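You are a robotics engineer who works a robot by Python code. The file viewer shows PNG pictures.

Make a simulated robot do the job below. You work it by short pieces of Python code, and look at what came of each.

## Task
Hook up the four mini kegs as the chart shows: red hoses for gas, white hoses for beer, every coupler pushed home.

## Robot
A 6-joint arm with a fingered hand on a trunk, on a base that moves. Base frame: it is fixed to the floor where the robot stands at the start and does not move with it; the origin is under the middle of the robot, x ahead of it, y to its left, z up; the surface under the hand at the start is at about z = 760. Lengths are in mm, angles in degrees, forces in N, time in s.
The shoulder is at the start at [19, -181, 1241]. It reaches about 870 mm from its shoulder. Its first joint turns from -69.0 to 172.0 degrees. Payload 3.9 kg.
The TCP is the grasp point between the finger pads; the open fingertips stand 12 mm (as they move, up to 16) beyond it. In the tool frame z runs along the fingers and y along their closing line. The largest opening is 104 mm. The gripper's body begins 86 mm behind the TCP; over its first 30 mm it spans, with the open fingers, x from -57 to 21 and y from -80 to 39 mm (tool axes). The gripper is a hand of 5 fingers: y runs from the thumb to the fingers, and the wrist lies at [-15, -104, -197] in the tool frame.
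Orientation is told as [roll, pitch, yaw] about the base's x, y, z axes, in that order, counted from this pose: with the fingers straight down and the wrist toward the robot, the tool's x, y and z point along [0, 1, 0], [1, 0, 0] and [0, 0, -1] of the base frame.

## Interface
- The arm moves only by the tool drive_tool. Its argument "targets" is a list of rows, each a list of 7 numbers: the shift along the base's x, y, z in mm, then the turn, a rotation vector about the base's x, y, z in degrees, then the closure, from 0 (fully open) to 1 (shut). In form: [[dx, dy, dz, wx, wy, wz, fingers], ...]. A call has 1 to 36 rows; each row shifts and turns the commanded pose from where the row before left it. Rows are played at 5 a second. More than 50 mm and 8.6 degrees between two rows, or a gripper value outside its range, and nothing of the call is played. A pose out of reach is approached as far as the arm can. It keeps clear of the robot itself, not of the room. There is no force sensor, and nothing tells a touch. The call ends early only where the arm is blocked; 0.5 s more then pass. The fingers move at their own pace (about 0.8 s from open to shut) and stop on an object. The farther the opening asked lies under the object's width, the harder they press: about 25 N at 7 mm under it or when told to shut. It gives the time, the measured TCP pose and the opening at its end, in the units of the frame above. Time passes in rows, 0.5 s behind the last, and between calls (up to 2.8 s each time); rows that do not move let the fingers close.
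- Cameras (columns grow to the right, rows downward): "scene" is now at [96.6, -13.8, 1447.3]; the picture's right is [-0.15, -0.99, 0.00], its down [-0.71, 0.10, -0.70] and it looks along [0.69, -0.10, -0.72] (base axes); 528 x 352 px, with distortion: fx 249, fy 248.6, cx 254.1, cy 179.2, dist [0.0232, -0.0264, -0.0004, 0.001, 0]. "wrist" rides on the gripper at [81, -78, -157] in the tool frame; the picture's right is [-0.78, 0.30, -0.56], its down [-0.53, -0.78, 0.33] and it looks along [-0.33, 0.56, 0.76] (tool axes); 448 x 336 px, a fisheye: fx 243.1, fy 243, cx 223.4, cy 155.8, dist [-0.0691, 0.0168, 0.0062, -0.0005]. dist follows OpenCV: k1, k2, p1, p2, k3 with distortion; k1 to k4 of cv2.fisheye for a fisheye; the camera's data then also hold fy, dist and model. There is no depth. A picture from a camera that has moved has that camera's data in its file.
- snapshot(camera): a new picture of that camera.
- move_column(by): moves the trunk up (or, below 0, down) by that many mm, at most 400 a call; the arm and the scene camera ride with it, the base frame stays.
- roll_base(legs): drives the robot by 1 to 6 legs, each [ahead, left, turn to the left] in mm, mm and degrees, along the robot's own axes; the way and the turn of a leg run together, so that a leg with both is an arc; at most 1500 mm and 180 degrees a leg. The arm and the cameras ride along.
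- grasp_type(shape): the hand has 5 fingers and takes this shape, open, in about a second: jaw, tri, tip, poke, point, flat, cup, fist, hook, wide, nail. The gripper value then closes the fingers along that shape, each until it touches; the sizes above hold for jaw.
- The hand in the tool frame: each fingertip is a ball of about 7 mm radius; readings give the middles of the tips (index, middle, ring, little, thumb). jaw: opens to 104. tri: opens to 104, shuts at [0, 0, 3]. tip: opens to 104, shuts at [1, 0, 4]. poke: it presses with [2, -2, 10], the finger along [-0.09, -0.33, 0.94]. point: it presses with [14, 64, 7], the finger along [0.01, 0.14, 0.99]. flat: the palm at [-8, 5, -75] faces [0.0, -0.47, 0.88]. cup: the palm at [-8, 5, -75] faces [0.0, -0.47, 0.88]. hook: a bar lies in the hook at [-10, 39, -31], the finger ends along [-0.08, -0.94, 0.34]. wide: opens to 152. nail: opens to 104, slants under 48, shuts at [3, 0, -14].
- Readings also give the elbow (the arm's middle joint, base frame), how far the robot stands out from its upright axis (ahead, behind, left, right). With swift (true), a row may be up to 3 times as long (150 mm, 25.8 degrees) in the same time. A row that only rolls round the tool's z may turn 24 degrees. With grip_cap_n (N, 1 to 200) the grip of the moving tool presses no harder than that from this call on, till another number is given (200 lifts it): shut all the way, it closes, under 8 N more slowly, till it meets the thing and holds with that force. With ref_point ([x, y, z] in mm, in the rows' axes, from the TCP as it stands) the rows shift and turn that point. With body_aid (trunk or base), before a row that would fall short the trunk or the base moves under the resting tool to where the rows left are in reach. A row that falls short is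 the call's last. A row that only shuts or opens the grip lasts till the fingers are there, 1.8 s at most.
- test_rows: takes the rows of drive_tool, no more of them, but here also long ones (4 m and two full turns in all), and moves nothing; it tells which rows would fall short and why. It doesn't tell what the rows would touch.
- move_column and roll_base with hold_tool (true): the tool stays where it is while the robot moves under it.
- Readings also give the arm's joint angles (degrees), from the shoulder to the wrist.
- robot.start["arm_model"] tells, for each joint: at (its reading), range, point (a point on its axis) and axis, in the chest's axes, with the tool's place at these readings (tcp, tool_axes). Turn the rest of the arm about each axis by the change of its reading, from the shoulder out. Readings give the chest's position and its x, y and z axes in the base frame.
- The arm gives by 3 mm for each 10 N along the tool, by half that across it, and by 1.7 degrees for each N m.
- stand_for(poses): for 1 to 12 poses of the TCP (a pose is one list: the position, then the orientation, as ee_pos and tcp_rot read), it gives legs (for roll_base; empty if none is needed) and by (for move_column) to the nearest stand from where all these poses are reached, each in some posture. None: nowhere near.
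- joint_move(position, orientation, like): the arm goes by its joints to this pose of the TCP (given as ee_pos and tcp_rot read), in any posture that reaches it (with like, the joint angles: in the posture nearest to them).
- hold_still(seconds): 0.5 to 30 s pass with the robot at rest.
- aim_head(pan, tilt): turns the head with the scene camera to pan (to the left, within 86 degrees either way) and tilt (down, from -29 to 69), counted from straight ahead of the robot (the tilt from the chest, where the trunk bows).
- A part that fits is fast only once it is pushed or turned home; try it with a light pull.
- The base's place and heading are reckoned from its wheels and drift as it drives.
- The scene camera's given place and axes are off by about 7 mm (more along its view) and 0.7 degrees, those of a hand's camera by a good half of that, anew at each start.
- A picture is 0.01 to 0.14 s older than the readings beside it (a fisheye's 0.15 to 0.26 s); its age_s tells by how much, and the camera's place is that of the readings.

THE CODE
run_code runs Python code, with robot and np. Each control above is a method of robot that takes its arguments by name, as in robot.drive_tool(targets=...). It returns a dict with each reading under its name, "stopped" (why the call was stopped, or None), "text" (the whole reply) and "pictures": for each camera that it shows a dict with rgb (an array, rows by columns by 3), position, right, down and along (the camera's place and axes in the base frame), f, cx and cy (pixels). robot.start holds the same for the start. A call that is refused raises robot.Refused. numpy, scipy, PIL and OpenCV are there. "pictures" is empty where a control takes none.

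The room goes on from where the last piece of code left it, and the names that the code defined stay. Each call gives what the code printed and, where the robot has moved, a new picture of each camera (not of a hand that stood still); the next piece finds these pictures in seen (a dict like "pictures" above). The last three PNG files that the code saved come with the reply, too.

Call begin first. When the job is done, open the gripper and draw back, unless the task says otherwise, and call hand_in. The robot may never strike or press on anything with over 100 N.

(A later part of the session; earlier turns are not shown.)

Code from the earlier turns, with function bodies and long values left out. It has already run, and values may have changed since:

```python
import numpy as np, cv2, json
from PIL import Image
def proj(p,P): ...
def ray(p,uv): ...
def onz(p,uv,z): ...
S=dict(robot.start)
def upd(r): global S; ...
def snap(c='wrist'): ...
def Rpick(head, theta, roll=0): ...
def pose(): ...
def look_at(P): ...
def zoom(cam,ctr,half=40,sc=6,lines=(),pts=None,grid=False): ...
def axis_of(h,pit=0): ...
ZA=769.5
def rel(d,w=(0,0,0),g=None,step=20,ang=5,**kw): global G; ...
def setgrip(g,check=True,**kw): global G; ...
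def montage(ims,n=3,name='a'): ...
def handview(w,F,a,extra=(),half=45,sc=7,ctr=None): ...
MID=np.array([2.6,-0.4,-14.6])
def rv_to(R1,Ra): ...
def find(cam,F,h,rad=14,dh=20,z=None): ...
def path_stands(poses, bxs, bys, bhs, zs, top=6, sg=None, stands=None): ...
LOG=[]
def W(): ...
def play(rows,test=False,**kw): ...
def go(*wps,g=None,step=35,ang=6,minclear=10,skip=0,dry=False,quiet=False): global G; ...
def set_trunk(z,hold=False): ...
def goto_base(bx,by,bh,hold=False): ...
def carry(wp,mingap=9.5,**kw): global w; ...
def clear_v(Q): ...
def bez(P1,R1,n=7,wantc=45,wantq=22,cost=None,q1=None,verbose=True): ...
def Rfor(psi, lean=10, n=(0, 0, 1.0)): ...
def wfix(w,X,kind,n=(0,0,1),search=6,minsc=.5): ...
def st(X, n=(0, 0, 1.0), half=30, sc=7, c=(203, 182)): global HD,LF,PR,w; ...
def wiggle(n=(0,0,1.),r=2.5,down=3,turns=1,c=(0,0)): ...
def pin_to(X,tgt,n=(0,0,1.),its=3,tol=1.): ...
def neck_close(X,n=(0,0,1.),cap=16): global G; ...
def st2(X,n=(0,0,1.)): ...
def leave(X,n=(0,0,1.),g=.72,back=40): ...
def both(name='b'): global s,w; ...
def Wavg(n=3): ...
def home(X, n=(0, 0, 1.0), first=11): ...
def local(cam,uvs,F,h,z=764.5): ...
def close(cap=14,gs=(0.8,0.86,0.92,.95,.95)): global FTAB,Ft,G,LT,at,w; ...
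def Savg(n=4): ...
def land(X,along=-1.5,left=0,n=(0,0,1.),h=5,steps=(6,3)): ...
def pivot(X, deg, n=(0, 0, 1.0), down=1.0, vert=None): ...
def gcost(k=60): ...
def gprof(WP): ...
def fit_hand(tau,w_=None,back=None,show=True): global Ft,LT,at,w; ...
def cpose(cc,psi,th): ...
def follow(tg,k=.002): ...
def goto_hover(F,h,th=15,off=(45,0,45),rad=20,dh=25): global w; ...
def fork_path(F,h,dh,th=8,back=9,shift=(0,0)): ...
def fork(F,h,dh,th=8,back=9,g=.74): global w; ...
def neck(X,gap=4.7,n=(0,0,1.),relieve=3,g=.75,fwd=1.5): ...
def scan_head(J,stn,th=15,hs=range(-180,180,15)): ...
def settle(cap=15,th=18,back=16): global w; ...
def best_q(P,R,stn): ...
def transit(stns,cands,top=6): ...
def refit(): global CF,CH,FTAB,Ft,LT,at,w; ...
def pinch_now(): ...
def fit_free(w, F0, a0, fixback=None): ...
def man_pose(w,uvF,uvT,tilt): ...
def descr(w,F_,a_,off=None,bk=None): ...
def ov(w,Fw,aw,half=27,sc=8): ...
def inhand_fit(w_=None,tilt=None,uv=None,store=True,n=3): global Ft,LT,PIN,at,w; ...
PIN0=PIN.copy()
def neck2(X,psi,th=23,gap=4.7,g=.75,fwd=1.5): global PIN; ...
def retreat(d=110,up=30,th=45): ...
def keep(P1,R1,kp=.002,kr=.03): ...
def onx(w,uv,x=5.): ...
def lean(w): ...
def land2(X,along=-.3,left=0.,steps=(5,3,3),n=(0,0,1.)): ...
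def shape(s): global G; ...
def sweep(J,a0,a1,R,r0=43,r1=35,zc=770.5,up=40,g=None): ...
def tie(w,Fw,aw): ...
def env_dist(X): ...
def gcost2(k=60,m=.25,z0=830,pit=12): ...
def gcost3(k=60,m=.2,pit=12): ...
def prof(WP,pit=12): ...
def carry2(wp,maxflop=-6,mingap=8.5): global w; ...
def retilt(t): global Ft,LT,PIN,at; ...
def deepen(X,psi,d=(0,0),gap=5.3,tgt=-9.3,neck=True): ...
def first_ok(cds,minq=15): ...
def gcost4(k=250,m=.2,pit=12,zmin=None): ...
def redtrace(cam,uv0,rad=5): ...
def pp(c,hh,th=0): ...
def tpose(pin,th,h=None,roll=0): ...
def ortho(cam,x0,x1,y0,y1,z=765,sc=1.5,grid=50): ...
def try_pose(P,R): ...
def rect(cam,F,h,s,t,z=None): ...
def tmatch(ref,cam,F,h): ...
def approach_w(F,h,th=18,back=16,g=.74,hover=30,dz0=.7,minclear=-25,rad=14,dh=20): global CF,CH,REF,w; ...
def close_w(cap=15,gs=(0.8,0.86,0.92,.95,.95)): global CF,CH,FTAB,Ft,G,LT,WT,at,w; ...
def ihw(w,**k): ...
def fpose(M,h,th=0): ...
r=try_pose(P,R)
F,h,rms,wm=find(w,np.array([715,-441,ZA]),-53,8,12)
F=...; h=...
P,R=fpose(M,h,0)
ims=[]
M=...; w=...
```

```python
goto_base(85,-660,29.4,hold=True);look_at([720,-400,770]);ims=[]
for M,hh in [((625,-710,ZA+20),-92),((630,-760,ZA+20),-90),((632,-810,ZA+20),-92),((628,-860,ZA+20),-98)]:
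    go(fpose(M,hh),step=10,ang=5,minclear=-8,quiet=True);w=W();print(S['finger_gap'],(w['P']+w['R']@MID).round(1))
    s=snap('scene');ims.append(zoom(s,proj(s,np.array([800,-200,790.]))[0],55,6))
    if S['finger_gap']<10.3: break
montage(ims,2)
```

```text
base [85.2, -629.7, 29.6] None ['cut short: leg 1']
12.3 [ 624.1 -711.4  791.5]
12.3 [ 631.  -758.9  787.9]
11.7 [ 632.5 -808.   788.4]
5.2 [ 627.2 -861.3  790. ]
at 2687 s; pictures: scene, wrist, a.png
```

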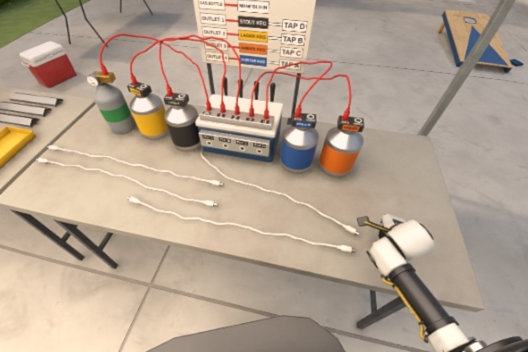

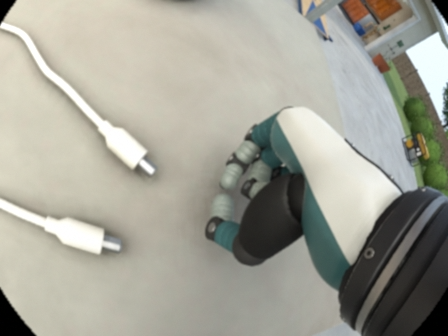

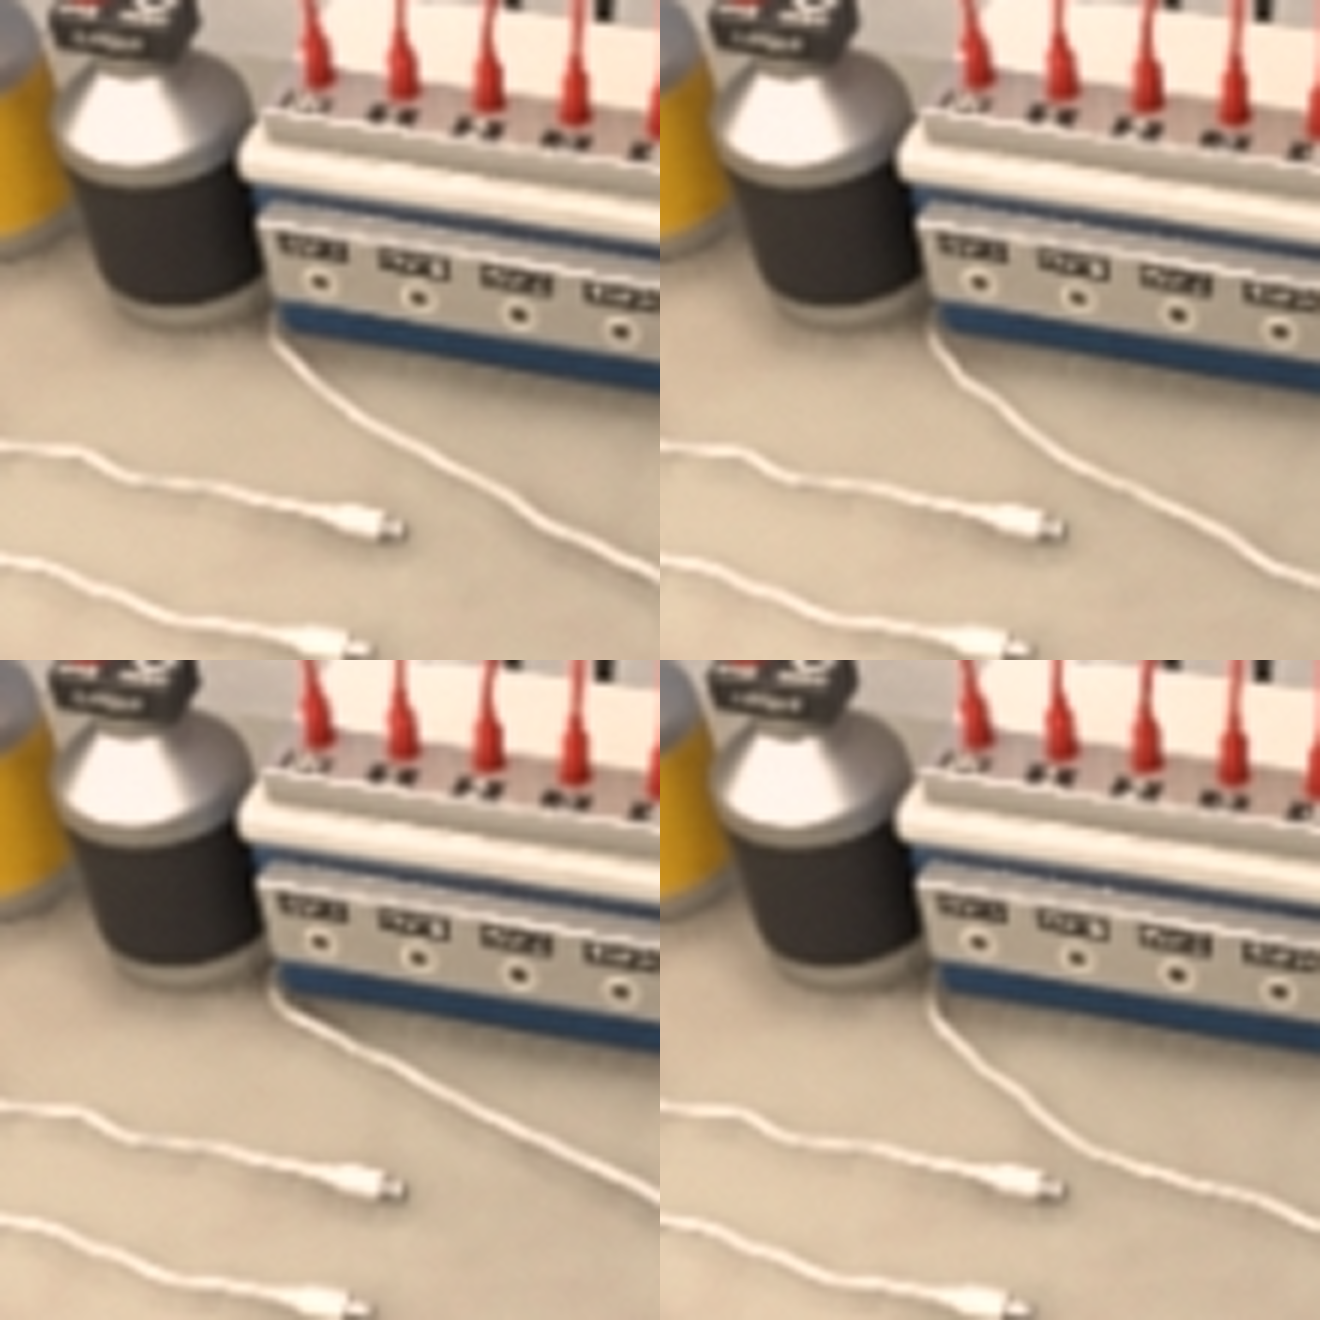

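```python
setgrip(.7);rel([0,0,110],step=30)
R=Rpick(60,15);P=np.array([660,-720,950.]);r=try_pose(P,R);print(r)
go(*bez(P,R,n=4,q1=r[1],cost=keep(P,R),verbose=False),quiet=True)
goto_base(60,-80,30);print(pose()[0]);look_at([850,-160,850]);w=W()
s=snap('scene');montage([zoom(s,proj(s,np.array([850,-150,850.]))[0],55,7),zoom(w,proj(w,np.array([850,-150,830.]))[0],55,7)],2)
```

```text
(np.float64(29.76892602339332), array([  7.0459125 ,  15.53031275,   0.        , 113.89917917,
       -10.31948602, -90.23107398,  64.27438138]))
bez clear 137.0 qual 28.0
base [56.7, -91.1, 29.4] None []
[ 635.2 -173.9  947.8]
at 2699 s; pictures: scene, wrist, a.png
```

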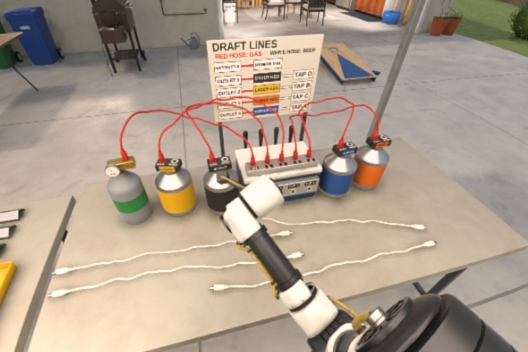

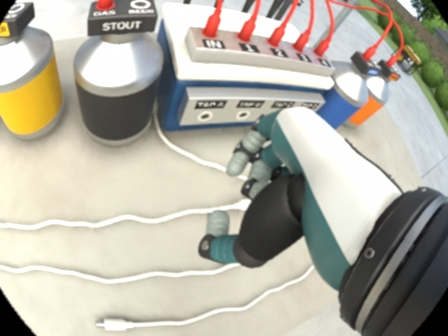

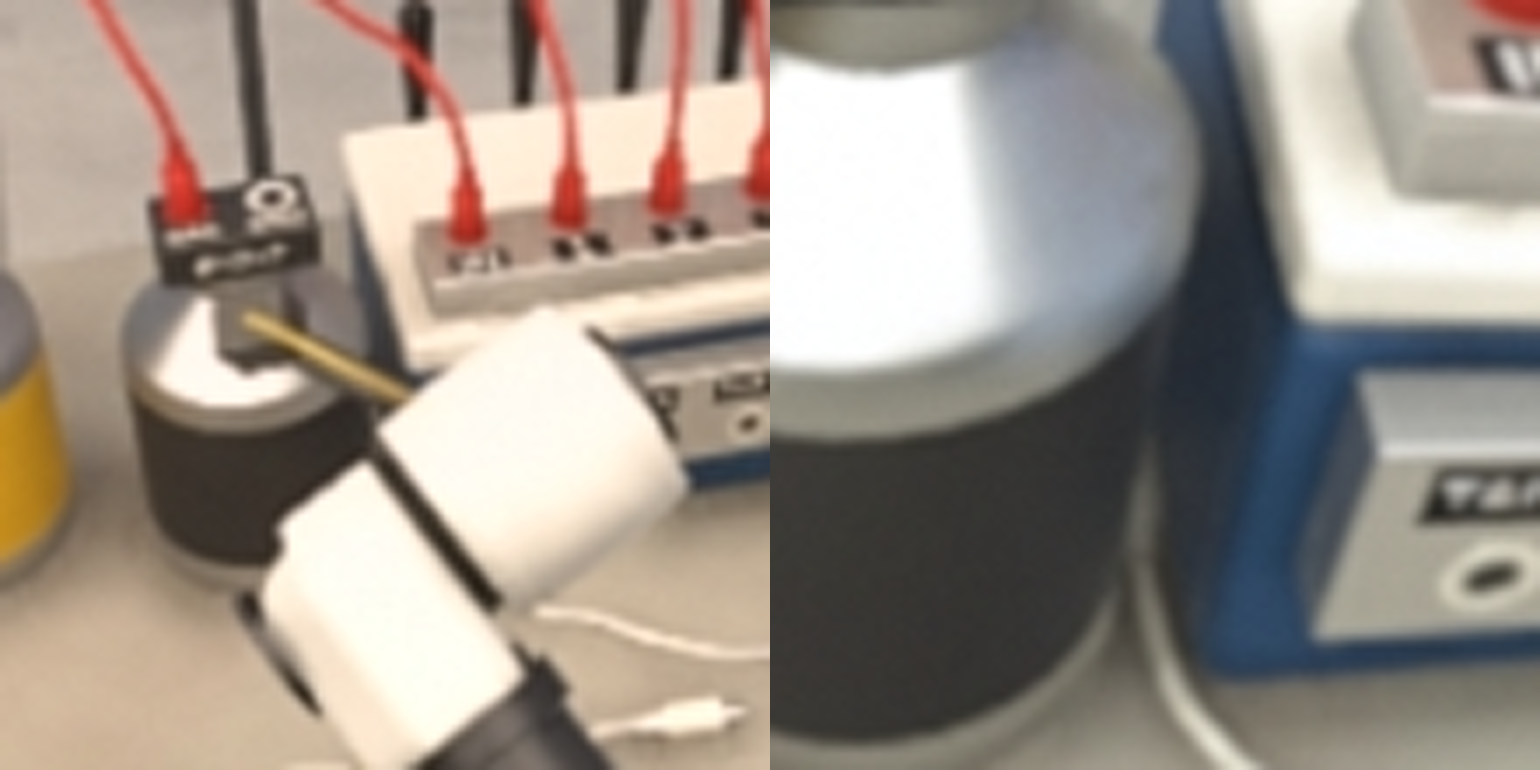

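```python
print(w['position'])
R=pose()[1];cam_t=w['R'].T@(w['position']-w['P'])
ims=[];VV=[]
for c in [(650,-167,1080),(660,-167,960)]:
    P=np.array(c,float)-R@cam_t;print(P.round(),try_pose(P,R)[0])
    go((P,R),quiet=True,minclear=15);w=Wavg(3);VV.append(w)
    im=zoom(w,proj(w,np.array([850,-150,800.]))[0],40,10);ims.append((255*(im/255.)**.6).astype(np.uint8))
montage(ims,2)
```

```text
[ 586.44005897 -104.05964048 1122.09212882]
[ 698. -236.  906.] 43.60185120340715
[ 708. -236.  786.] 47.87368456790206
at 2702 s; pictures: scene, wrist, a.png
```

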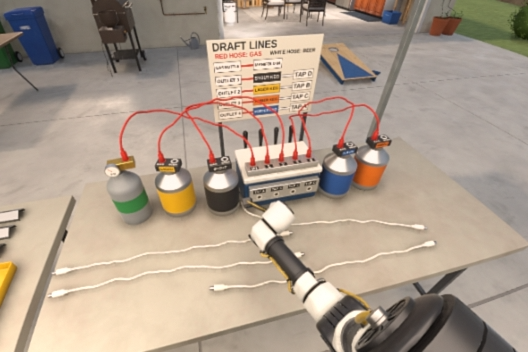

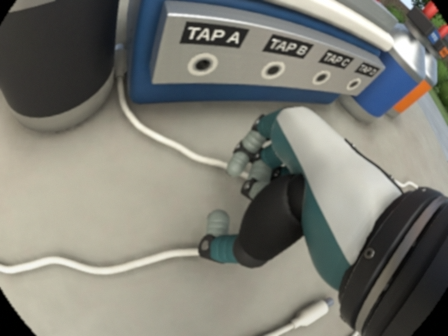

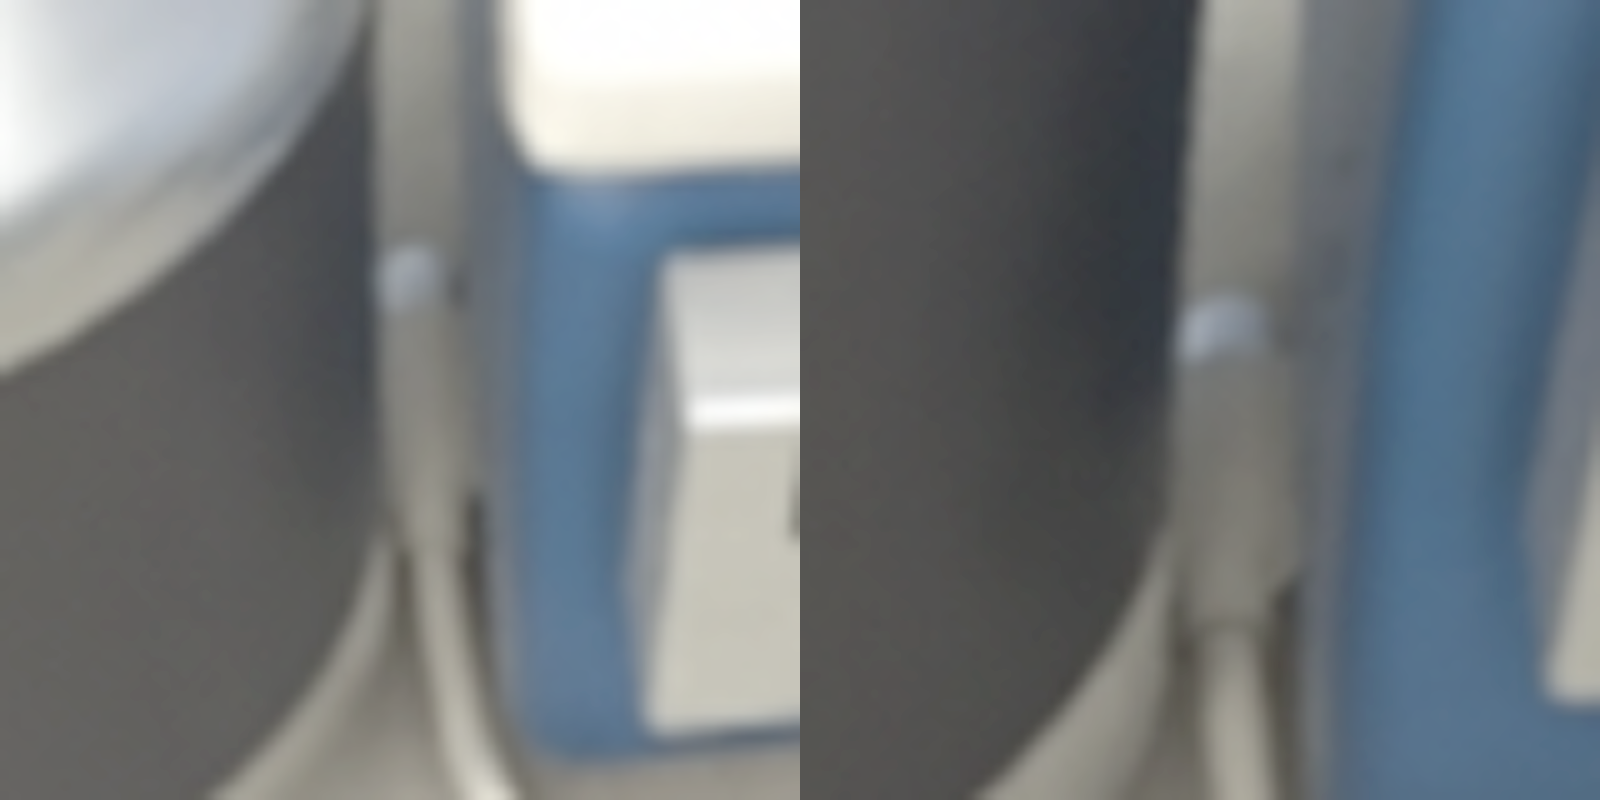

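```python
def tri(obs):
    A=np.zeros((3,3));b=np.zeros(3)
    for cam,uv in obs:
        d=ray(cam,np.array(uv,float))[0];M=np.eye(3)-np.outer(d,d);A+=M;b+=M@cam['position']
    X=np.linalg.solve(A,b);return X,[np.linalg.norm(proj(c,X)[0]-uv).round(1) for c,uv in obs]
def zpx(cam,P,half,sc,px):
    u,v=np.round(proj(cam,np.array(P,float))[0]);return np.array([u-half-.5+px[0]/sc,v-half-.5+px[1]/sc])
for nm,a,b_ in [('tip',(412,262),(425,315)),('neck end',(438,552),(432,625))]:
    ua=zpx(VV[0],[850,-150,800],40,10,a);ub=zpx(VV[1],[850,-150,800],40,10,b_);print(nm,tri([(VV[0],ua),(VV[1],ub)]),onz(VV[0],[ua],769).round(),onz(VV[1],[ub],769).round())
rel([-30,0,110],step=30)
s=snap('scene');Image.fromarray(zoom(s,(230,140),70,7,grid=True)).save('a.png')
```

```text
tip (array([ 895.46474161, -148.36810116,  776.43515458]), [np.float64(0.1), np.float64(0.2)]) [[ 901. -148.  769.]] [[ 905. -148.  769.]]
neck end (array([ 841.26922832, -155.06093058,  776.42846409]), [np.float64(0.0), np.float64(0.0)]) [[ 846. -155.  769.]] [[ 849. -155.  769.]]
at 2703 s; pictures: scene, wrist, a.png
```

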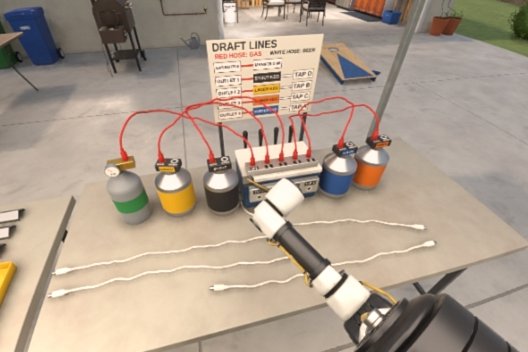

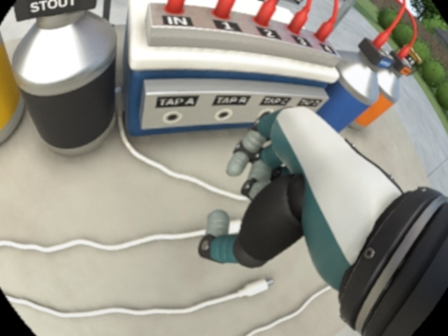

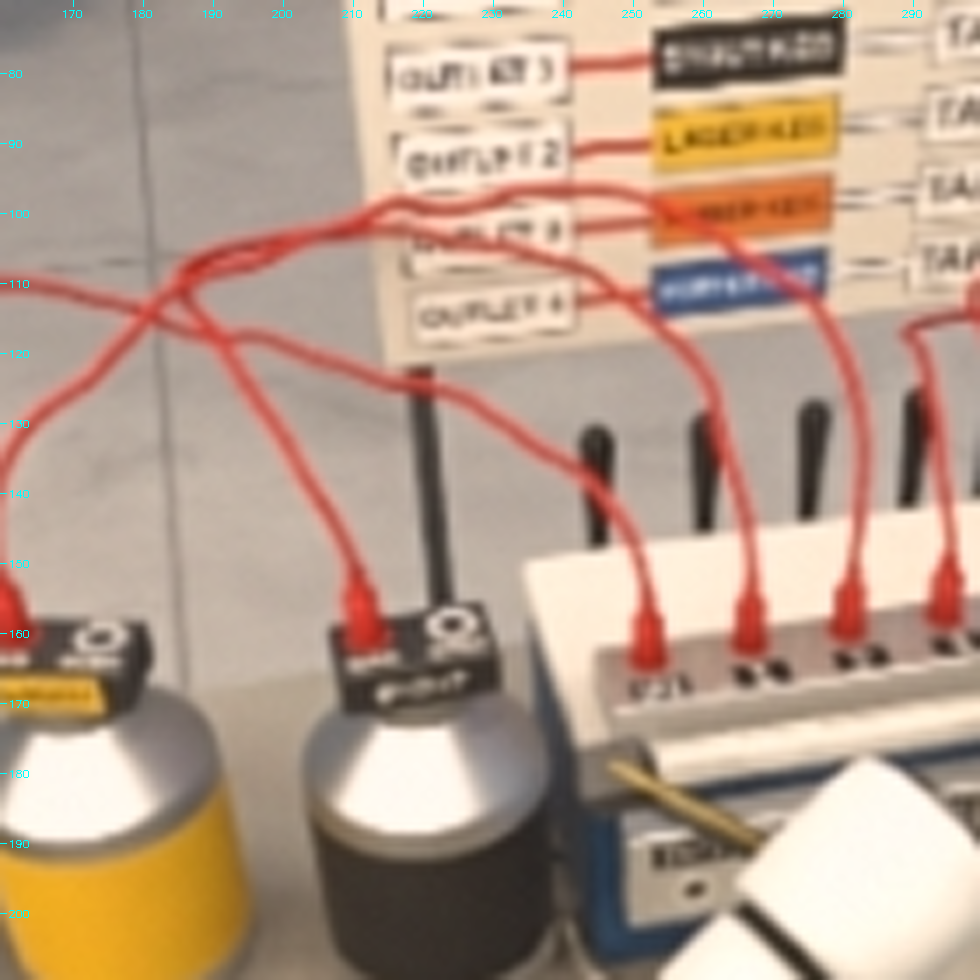

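```python
out=[]
for ps,th in [(-30,-10),(0,-10),(-30,-25),(-60,-10)]:
    seg=[cpose((700,-200,1150),ps,10),cpose((780,-150,1380),ps,th/2),cpose((880,-130,1480),ps,th),cpose((880,-130,1680),ps,th)]
    print(ps,th);r=path_stands(seg,[50,100,150,190],[-700,-550,-400,-250,-100,50],[15,30,45,60,75,90],[1340],top=3,sg=-1)
```

```text
-30 -10
(28, (150, -400, 75, 1340), [-2, 23, 0, 121, -53, -85, -21], [94, 26, 0, 58, -49, -61, -76])
(27, (100, 50, 15, 1340), [1, 31, 0, 119, -3, -41, -50], [100, 7, 0, 47, 0, -49, -97])
(26, (100, -250, 45, 1340), [6, 5, 0, 118, -44, -57, -44], [98, 9, 0, 46, -38, -51, -76])
0 -10
(33, (190, -550, 75, 1340), [7, 8, 0, 116, -42, -57, -42], [96, 19, 0, 55, -22, -54, -87])
(27, (100, -400, 60, 1340), [-2, 27, 0, 121, -22, -50, -38], [99, 21, 0, 53, -2, -53, -98])
(26, (150, -100, 15, 1340), [2, 45, 0, 115, -123, 27, 88], [97, 14, 0, 46, -134, 55, 57])
-30 -25
(32, (100, -400, 75, 1340), [-4, 35, 0, 117, -43, -86, -13], [89, 33, 0, 54, -50, -42, -76])
(29, (100, 50, 15, 1340), [1, 31, 0, 119, -3, -41, -50], [92, 9, 0, 57, 5, -39, -109])
(28, (150, -400, 75, 1340), [-2, 23, 0, 121, -53, -85, -21], [84, 30, 0, 66, -47, -50, -82])
-60 -10
(24, (150, -100, 45, 1340), [-4, 18, 0, 125, -57, -85, -24], [94, 14, 0, 57, -61, -65, -71])
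(23, (150, -250, 60, 1340), [6, 12, 0, 115, -68, -92, -24], [98, 18, 0, 43, -77, -66, -58])
(22, (150, 50, 30, 1340), [-14, 40, 0, 127, -39, -78, -11], [93, 13, 0, 59, -45, -61, -77])
at 2703 s; pictures: none, as the robot has not moved
```

```python
seg=[fpose([632,-780,ZA+40],-98),fpose([632,-780,ZA],-98),fpose([660,-620,ZA+120],-100),cpose((700,-500,1100),-25,10)]
r=path_stands(seg,[50,100,150],[-950,-850,-750,-650],[45,60,75],[1340],top=6,sg=-1)
```

```text
(36, (50, -750, 60, 1340), [-26, 36, 0, 95, -5, -62, 89], [18, 9, 0, 87, -57, -52, -21])
(33, (100, -950, 75, 1340), [-12, 22, 0, 92, -15, -78, 91], [35, 8, 0, 60, -71, -60, -5])
(31, (50, -850, 75, 1340), [-31, 40, 0, 97, -2, -68, 104], [21, 20, 0, 80, -55, -62, -11])
(29, (50, -850, 60, 1340), [-7, 22, 0, 88, -14, -69, 77], [33, 2, 0, 64, -71, -49, -11])
(29, (150, -950, 75, 1340), [-15, 15, 0, 97, -23, -81, 91], [32, 3, 0, 65, -75, -63, -7])
(29, (100, -750, 60, 1340), [-30, 31, 0, 102, -11, -65, 90], [14, 2, 0, 94, -62, -54, -24])
at 2703 s; pictures: none, as the robot has not moved
```

```python
rel([-25,0,20]);set_trunk(1340);goto_base(60,-760,62);print(pose()[0])
P,R=fpose([640,-830,ZA+50],-95);r=try_pose(P,R);print(r)
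go(*bez(P,R,n=5,q1=r[1],cost=keep(P,R),verbose=False),quiet=True);w=W();look_at([750,-450,900])
montage([ortho(w,520,760,-880,-600,z=768,sc=3)],1)
```

```text
trunk 1339.8 None []
base [66.8, -749.5, 62.7] None []
[ 651.1 -552.6  954.9]
(np.float64(24.996996991909455), array([-46.00300301,  50.5668397 ,   0.        , 100.96298161,
        -3.63425181, -53.78659683, 108.00687798]))
bez clear 48.0 qual 25.0
at 2719 s; pictures: scene, wrist, a.png
```

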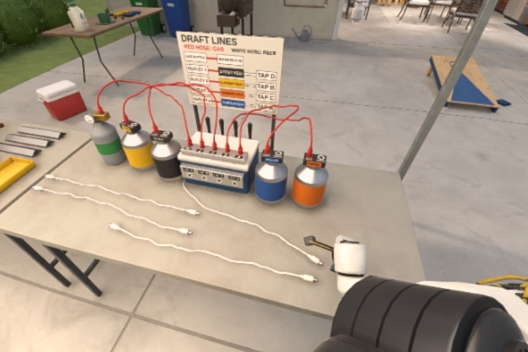

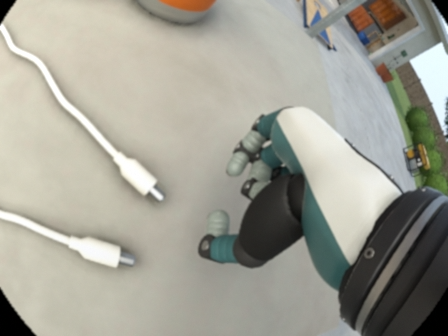

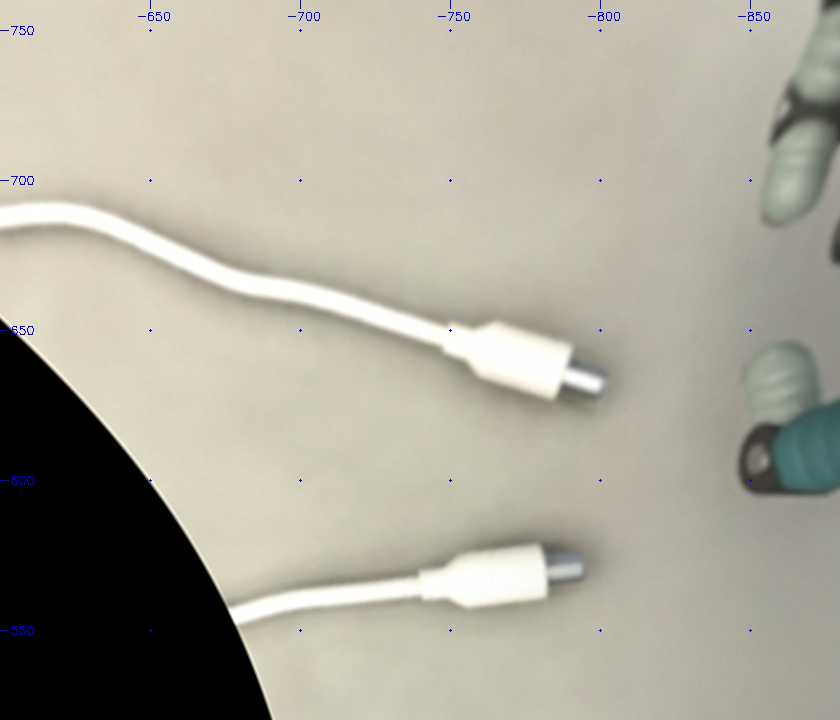

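```python
F,h,rms,wm=find(w,np.array([636,-786,ZA]),-106,6,10);print(F,h,rms,wm)
if np.linalg.norm(F[:2]-[636,-786])>3.5: F=np.array([636,-786,ZA]);h=-106
M=np.r_[F[:2],ZA-.4]-axis_of(h)*17;P,R=fpose(M,h,0)
setgrip(.72);go((P+[0,0,25],R),minclear=-5,quiet=True)
w=W();ims=[handview(w,F,axis_of(h),sc=5)];rel(P-w['P'],rv_to(R,w['R']),step=8)
w=W();ims.append(handview(w,F,axis_of(h),sc=5));print(P-w['P'])
play([[0,0,0,0,0,0,g] for g in (0.8,0.86,0.92,.95,.95)],grip_cap_n=15);G=.95
w=W();ims.append(handview(w,F,axis_of(h),sc=5));print(S['finger_gap']);montage(ims,3)
```

```text
[ 635.12925793 -786.95921559  769.5       ] -107.56007390830382 0.391380936728693 0.7923601034586235
[-0.48673839  0.06845287  0.84230202]
11.6
at 2726 s; pictures: scene, wrist, a.png
```

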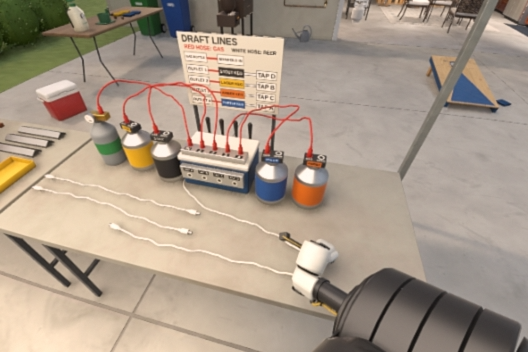

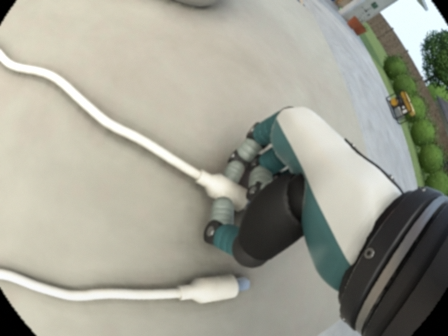

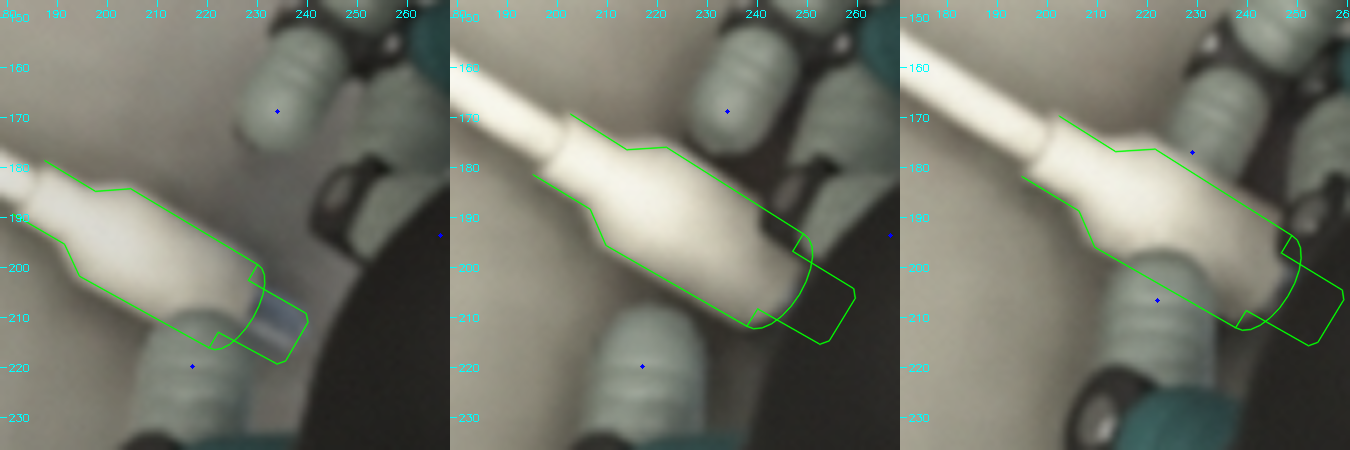

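```python
ANC=np.array([820,-165,775.])
def hangcost(k=60):
    def c(p,r):
        d=ANC-p;d[:,2]=0;d/=np.linalg.norm(d,axis=1)[:,None];e=np.radians(np.clip((p[:,2]-770)/330*80,0,80))[:,None]
        t=d*np.cos(e)+np.array([0,0,-1.])*np.sin(e)
        yw=(r[:,:,1]*t).sum(1);pz=(r[:,:,2]*t).sum(1)
        dist=np.linalg.norm(p-ANC,axis=1)
        return k*(yw**2).sum()*3+k*(np.maximum(np.abs(pz-.1)-.35,0)**2).sum()+.01*(np.maximum(dist-640,0)**2).sum()
    return c
rel([4,14,20],step=8)
for cd in [((680,-500,1220),-40,0),((680,-500,1220),-25,0),((700,-480,1220),-55,0)]:
    p=cpose(*cd);print(cd,try_pose(*p))
p=cpose((680,-500,1220),-40,0);q1=try_pose(*p)[1]
fo=follow(np.array([pose()[0],[650,-700,900],[665,-600,1070],p[0]]));hc=hangcost()
WP=bez(*p,n=8,q1=q1,cost=lambda p,r:fo(p,r)+hc(p,r))
```

```text
((680, -500, 1220), -40, 0) (np.float64(32.724374752518614), array([ 28.65127149,   4.72437475,   0.        ,  90.35414391,
       -72.87601586, -68.95833606, -31.33435758]))
((680, -500, 1220), -25, 0) (np.float64(35.87382771439888), array([ 21.53684606,   7.87382771,   0.        , 102.70208011,
       -58.02790429, -59.97934689, -40.39830474]))
((700, -480, 1220), -55, 0) (np.float64(32.723771692505906), array([ 41.083967  ,   4.72377169,   0.        ,  67.59783071,
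       -82.55249977, -79.4137695 , -19.11082776]))
bez clear 56.0 qual 31.0
   [ 652. -729.  833.] x [ 0.24  0.96 -0.11] z [ 0.15 -0.15 -0.98] [-16, 26, 0, 96, -23, -80, 86] 74.0 [40.]
   [ 654. -703.  888.] x [ 0.19  0.95 -0.24] z [ 0.26 -0.29 -0.92] [-11, 22, 0, 99, -35, -86, 73] 125.0 [34.]
   [ 654. -679.  937.] x [ 0.12  0.91 -0.39] z [ 0.34 -0.41 -0.85] [-5, 18, 0, 100, -45, -89, 58] 169.0 [31.]
   [ 655. -653.  984.] x [ 0.05  0.83 -0.55] z [ 0.41 -0.52 -0.75] [1, 14, 0, 100, -53, -89, 41] 178.0 [31.]
   [ 660. -623. 1032.] x [-0.03  0.7  -0.72] z [ 0.49 -0.61 -0.62] [7, 11, 0, 99, -59, -87, 23] 180.0 [33.]
   [ 670. -589. 1085.] x [-0.09  0.5  -0.86] z [ 0.59 -0.67 -0.45] [14, 8, 0, 97, -65, -82, 5] 176.0 [36.]
   [ 683. -549. 1147.] x [-0.08  0.26 -0.96] z [ 0.69 -0.68 -0.24] [21, 6, 0, 94, -69, -76, -14] 182.0 [34.]
   [ 695. -507. 1222.] x [-0.  0. -1.] z [ 0.77 -0.64 -0.  ] [29, 5, 0, 90, -73, -69, -31] 217.0 [33.]
at 2727 s; pictures: scene, wrist
```

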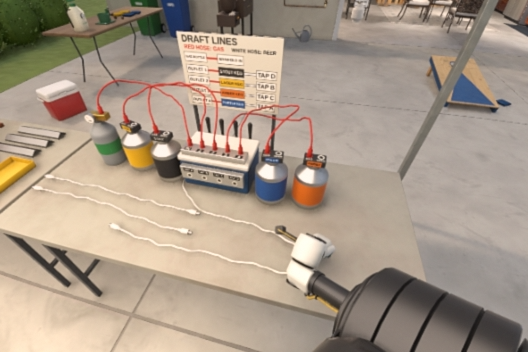

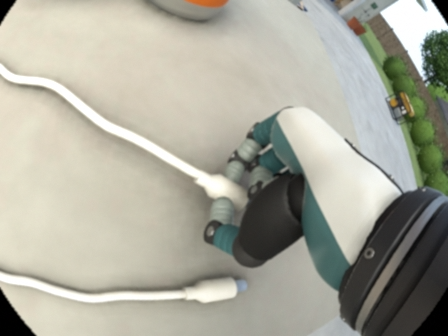

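```python
ims=carry(WP,mingap=9.5,minclear=-5)
montage([cv2.resize(i,(300,300)) for i in ims],4)
```

```text
[ 651. -731.  834.] 11.2 [[3.3, 13.0, -13.3], [2.2, -12.7, -15.7]]
[ 655. -703.  887.] 12.2 [[2.8, 11.9, -12.9], [2.2, -12.7, -15.7]]
[ 655. -680.  937.] 12.2 [[2.8, 11.9, -12.9], [2.2, -12.7, -15.7]]
[ 656. -652.  984.] 12.3 [[2.8, 11.9, -12.9], [1.9, -13.5, -16.3]]
[ 660. -624. 1030.] 12.3 [[2.8, 11.9, -12.9], [1.9, -13.5, -16.3]]
[ 669. -587. 1085.] 12.2 [[3.3, 11.9, -15.1], [3.3, -14.0, -16.2]]
[ 683. -549. 1148.] 12.3 [[3.3, 11.9, -15.1], [3.3, -14.0, -16.2]]
[ 691. -511. 1224.] 12.3 [[3.3, 11.9, -15.1], [3.3, -14.0, -16.2]]
at 2744 s; pictures: scene, wrist, a.png
```

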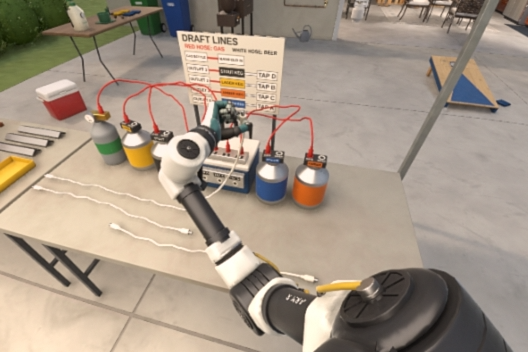

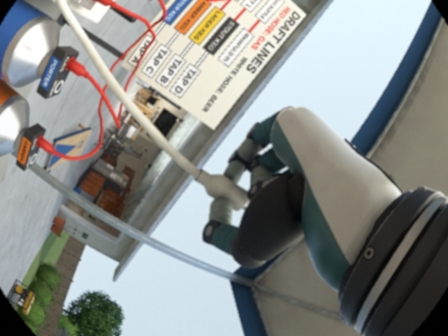

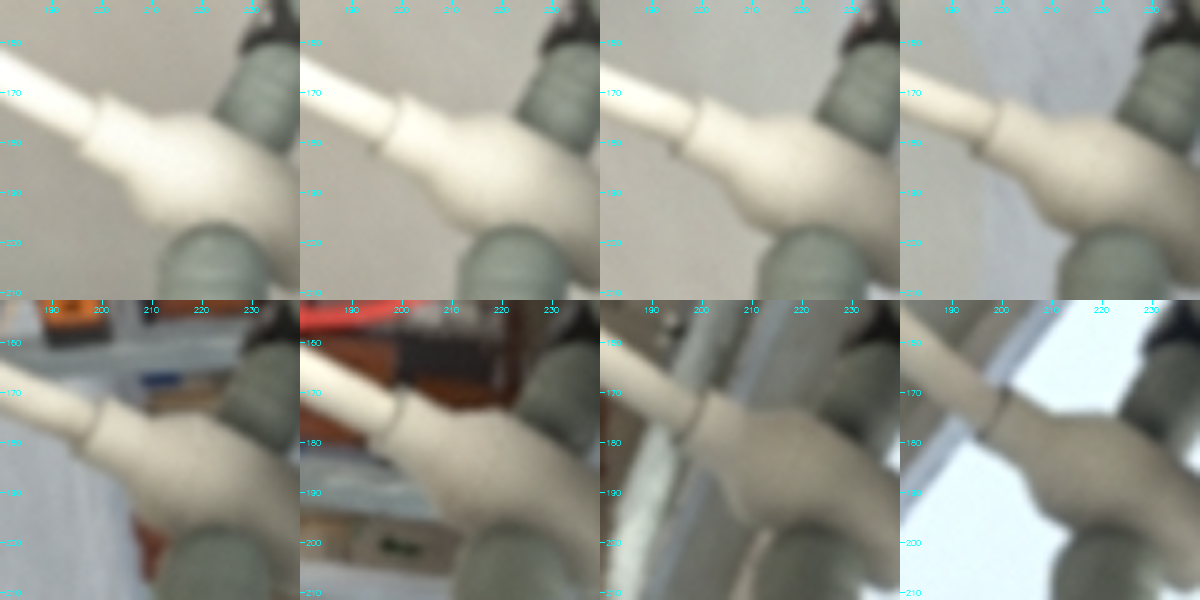

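```python
go(cpose((675,-490,1290),-35,-3),step=16,ang=4,quiet=True)
goto_base(135,-490,68);w=W();print(pose()[0],S['finger_gap']);look_at([820,-160,1050])
for c in [((760,-140,1390),-22,-8),((830,-130,1440),-18,-10),((880,-130,1480),-15,-12),((880,-130,1680),-15,-15)]: print(c,try_pose(*cpose(*c)))
```

```text
base [140.5, -493.9, 68.4] None []
[ 728.  -183.  1293.6] 12.1
((760, -140, 1390), -22, -8) (np.float64(35.8633608366593), array([ 47.51272421,   7.86336084,   0.        ,  89.91497134,
       -57.48300728, -61.00763513, -56.64115847]))
((830, -130, 1440), -18, -10) (np.float64(44.214962741961045), array([ 56.48315387,  16.21496274,   0.        ,  79.53733629,
       -46.39616337, -54.19607207, -59.25466516]))
((880, -130, 1480), -15, -12) (np.float64(47.101952378311395), array([ 63.75320649,  21.22405147,   0.        ,  70.51710846,
       -39.09707437, -47.10195238, -62.8459427 ]))
((880, -130, 1680), -15, -15) (np.float64(19.61907413159249), array([ 98.69802651,  16.38855219,   0.        ,  39.61907413,
       -44.11800946, -42.30585812, -72.77875498]))
at 2752 s; pictures: scene, wrist
```

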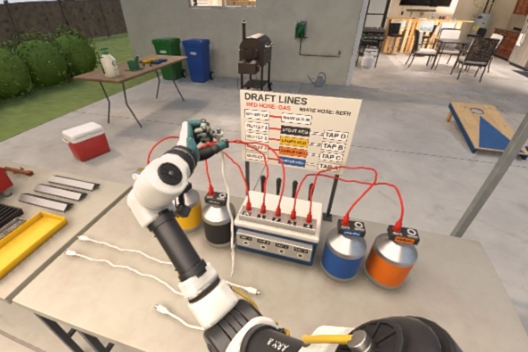

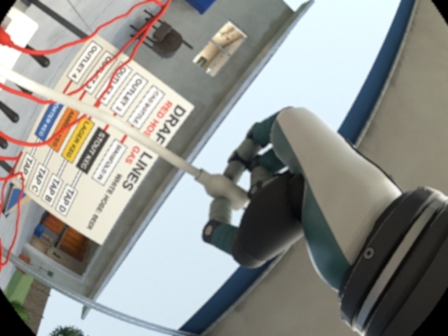

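```python
ims=[]
for c in [((750,-145,1380),-22,-8),((810,-135,1425),-18,-10),((865,-130,1450),-15,-10)]:
    go(cpose(*c),step=14,ang=4,quiet=True);w=W();print(S['finger_gap'])
    s=snap('scene');ims.append(zoom(s,proj(s,np.array([840,-160,980.]))[0],65,4))
montage(ims,3)
```

```text
12.2
12.1
12.1
at 2760 s; pictures: scene, wrist, a.png
```

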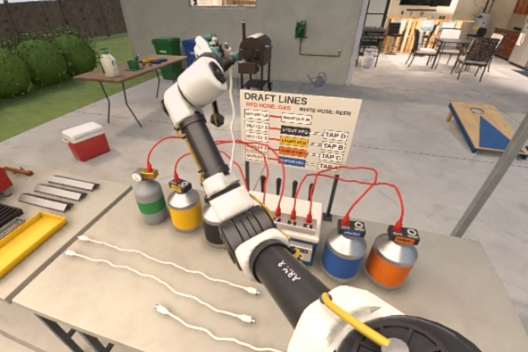

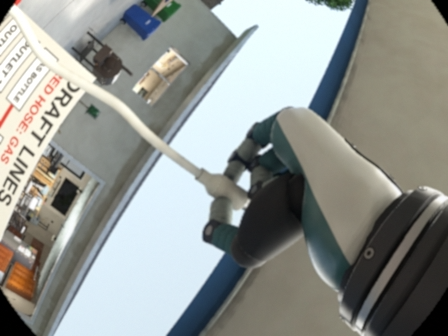

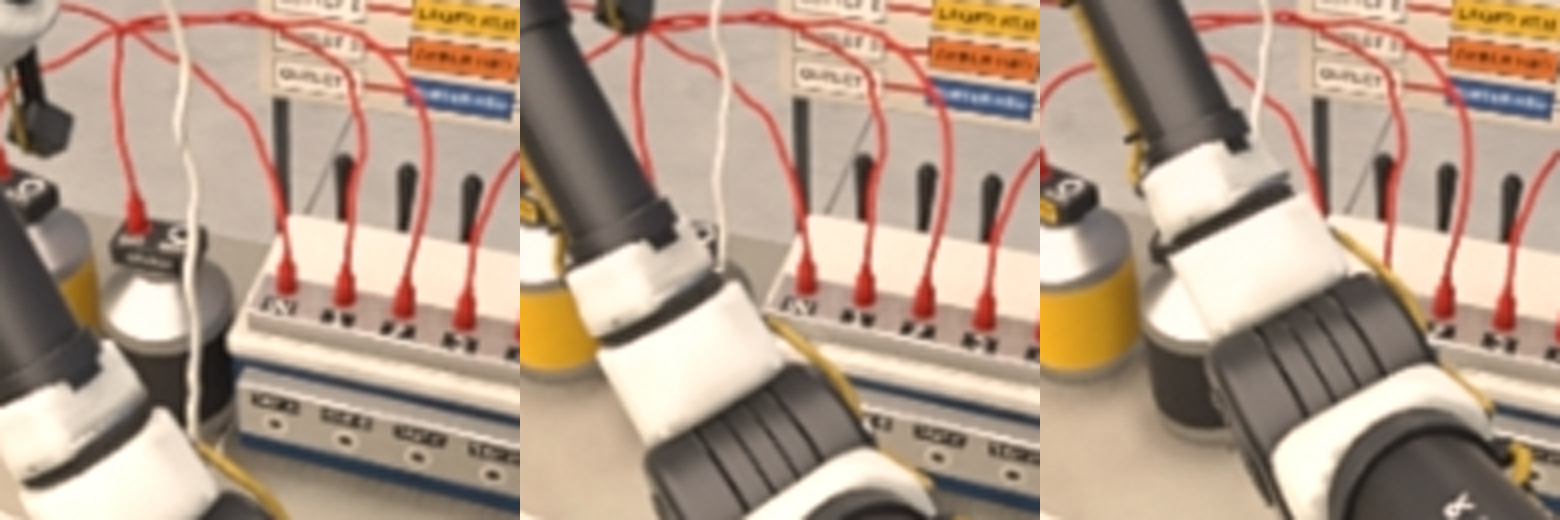

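```python
ims=[]
for c in [((885,-132,1465),-15,-10),((890,-135,1485),-15,-10),((890,-135,1505),-15,-10)]:
    go(cpose(*c),step=7,ang=4,quiet=True);w=W();print(S['finger_gap'],(w['P']+w['R']@PIN0).round(1))
    s=snap('scene');ims.append(np.vstack([zoom(s,(245,120),56,4),w['rgb']]))
    if S['finger_gap']<10.8: break
montage(ims,3)
```

```text
11.6 [ 884.  -130.2 1465.8]
11.6 [ 890.  -134.3 1485.7]
11.6 [ 889.9 -133.7 1504.4]
at 2766 s; pictures: scene, wrist, a.png
```

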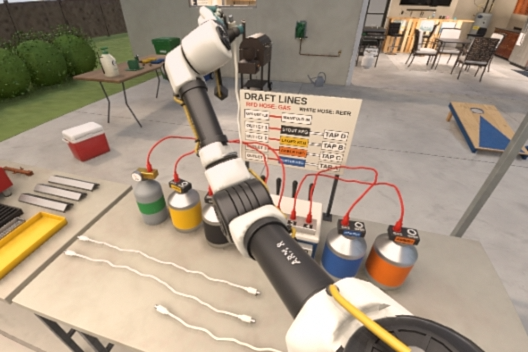

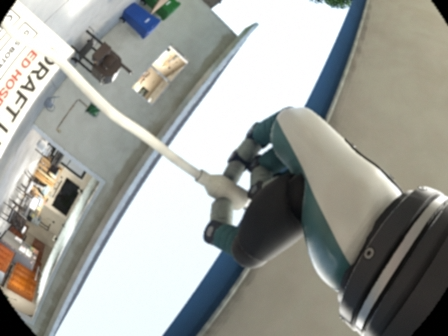

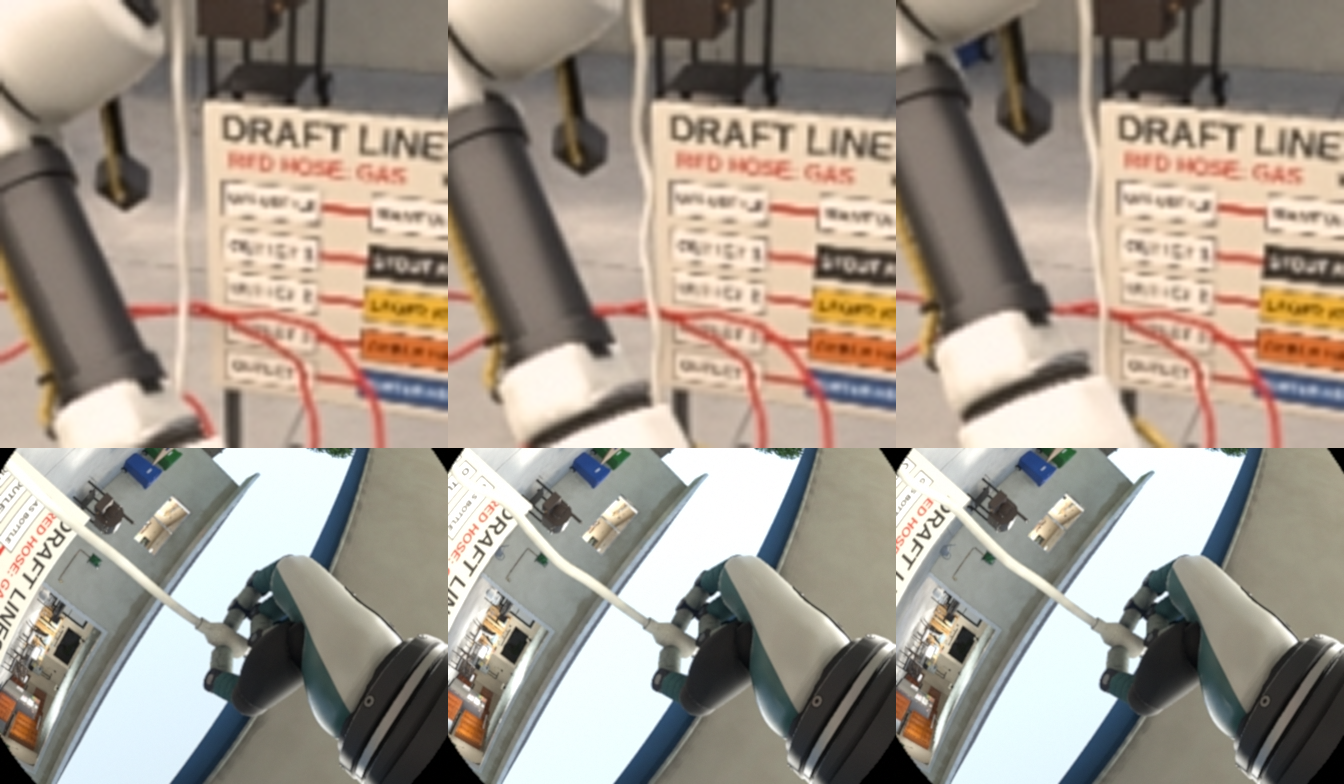

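```python
def taut(w):
    g=w['rgb'].astype(float).mean(2);col=cv2.GaussianBlur(g,(0,0),2)[80:130,105];return 80+int(np.argmax(col))
print([taut(x) for x in LOG[-3:]])
ims=[]
for z in (1525,1545,1565,1585,1605,1625,1645):
    go(cpose((890,-135,z),-15,-10),step=7,ang=4,quiet=True);w=W();t=taut(w);print(z,S['finger_gap'],t)
    ims.append(w['rgb'][:240,:260])
    if S['finger_gap']<10.8 or t<104: break
montage(ims,4)
```

```text
[98, 106, 105]
1525 11.6 99
at 2769 s; pictures: scene, wrist, a.png
```

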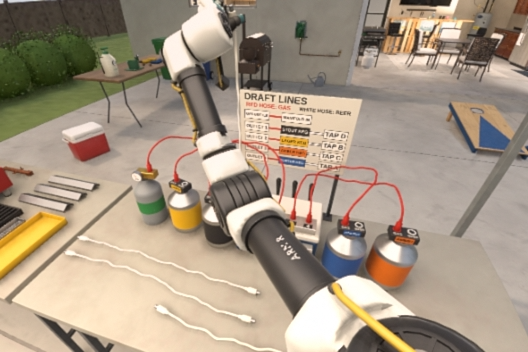

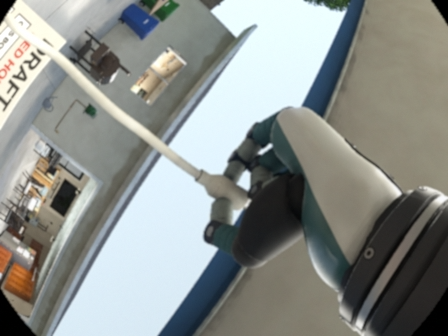

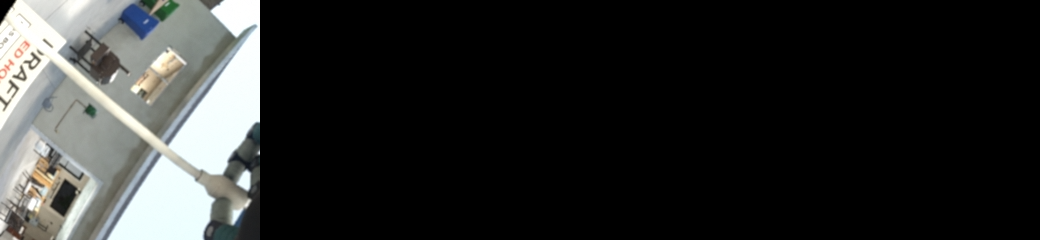

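```python
print(try_pose(*cpose((930,-142,1640),-15,-10)))
go(cpose((935,-142,1523),-15,-10),step=8,ang=4,quiet=True);w=W();print(taut(w));ims=[]
z=1523
for i in range(14):
    z+=12
    go(cpose((935 if z<1600 else 935-(z-1600)*.7,-142,z),-15,-10),step=6,ang=4,quiet=True);w=W();t=taut(w);t0=t
    for k in range(3):
        if t>=102: break
        upd(robot.hold_still(seconds=2));w=W();t=taut(w)
    print(z,S['finger_gap'],t0,t);ims.append(w['rgb'][:240,:260])
    if S['finger_gap']<10.8 or t<102 or z>1650: break
montage(ims,6)
```

```text
(np.float64(12.458613089761222), array([ 99.42288934,  20.71066842,   0.        ,  32.45861309,
       -41.77291609, -38.86017408, -68.61472971]))
94
1535 11.8 92 94
at 2782 s; pictures: scene, wrist, a.png
```

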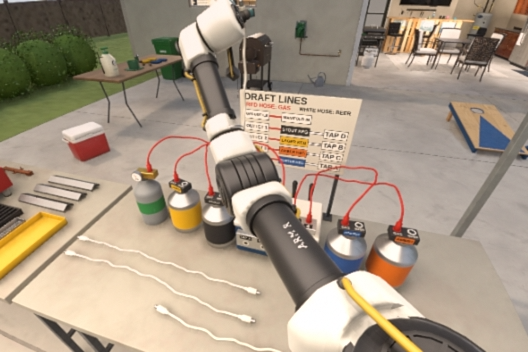

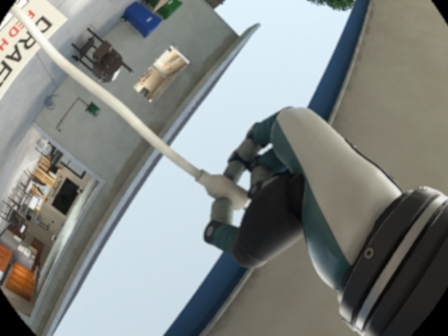

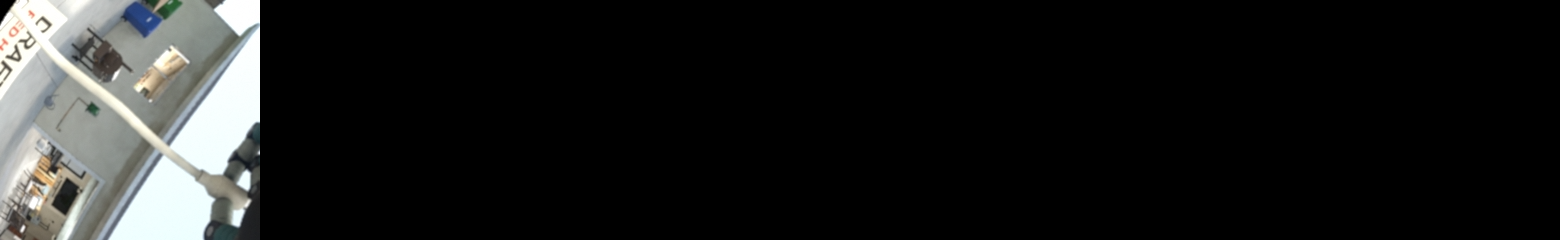

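```python
def wavy(w):
    im=w['rgb'].astype(np.float32);f=cv2.GaussianBlur(im[...,0]*1.6-im[...,2],(0,0),2.);pts=[];y=160
    for x in range(180,62,-6):
        lo=int(y-14);seg=f[lo:int(y+5),x];j=int(np.argmax(seg));y=lo+j;pts.append((x,y))
    p=np.array(pts,float);r=p[:,1]-np.polyval(np.polyfit(p[:,0],p[:,1],1),p[:,0]);return round(float(r.std()),2)
print([wavy(x) for x in LOG[-12:]])
```

```text
[4.0, 5.55, 1.81, 3.16, 5.23, 4.39, 3.44, 2.69, 1.23, 2.69, 2.98, 2.99]
at 2782 s; pictures: none, as the robot has not moved
```

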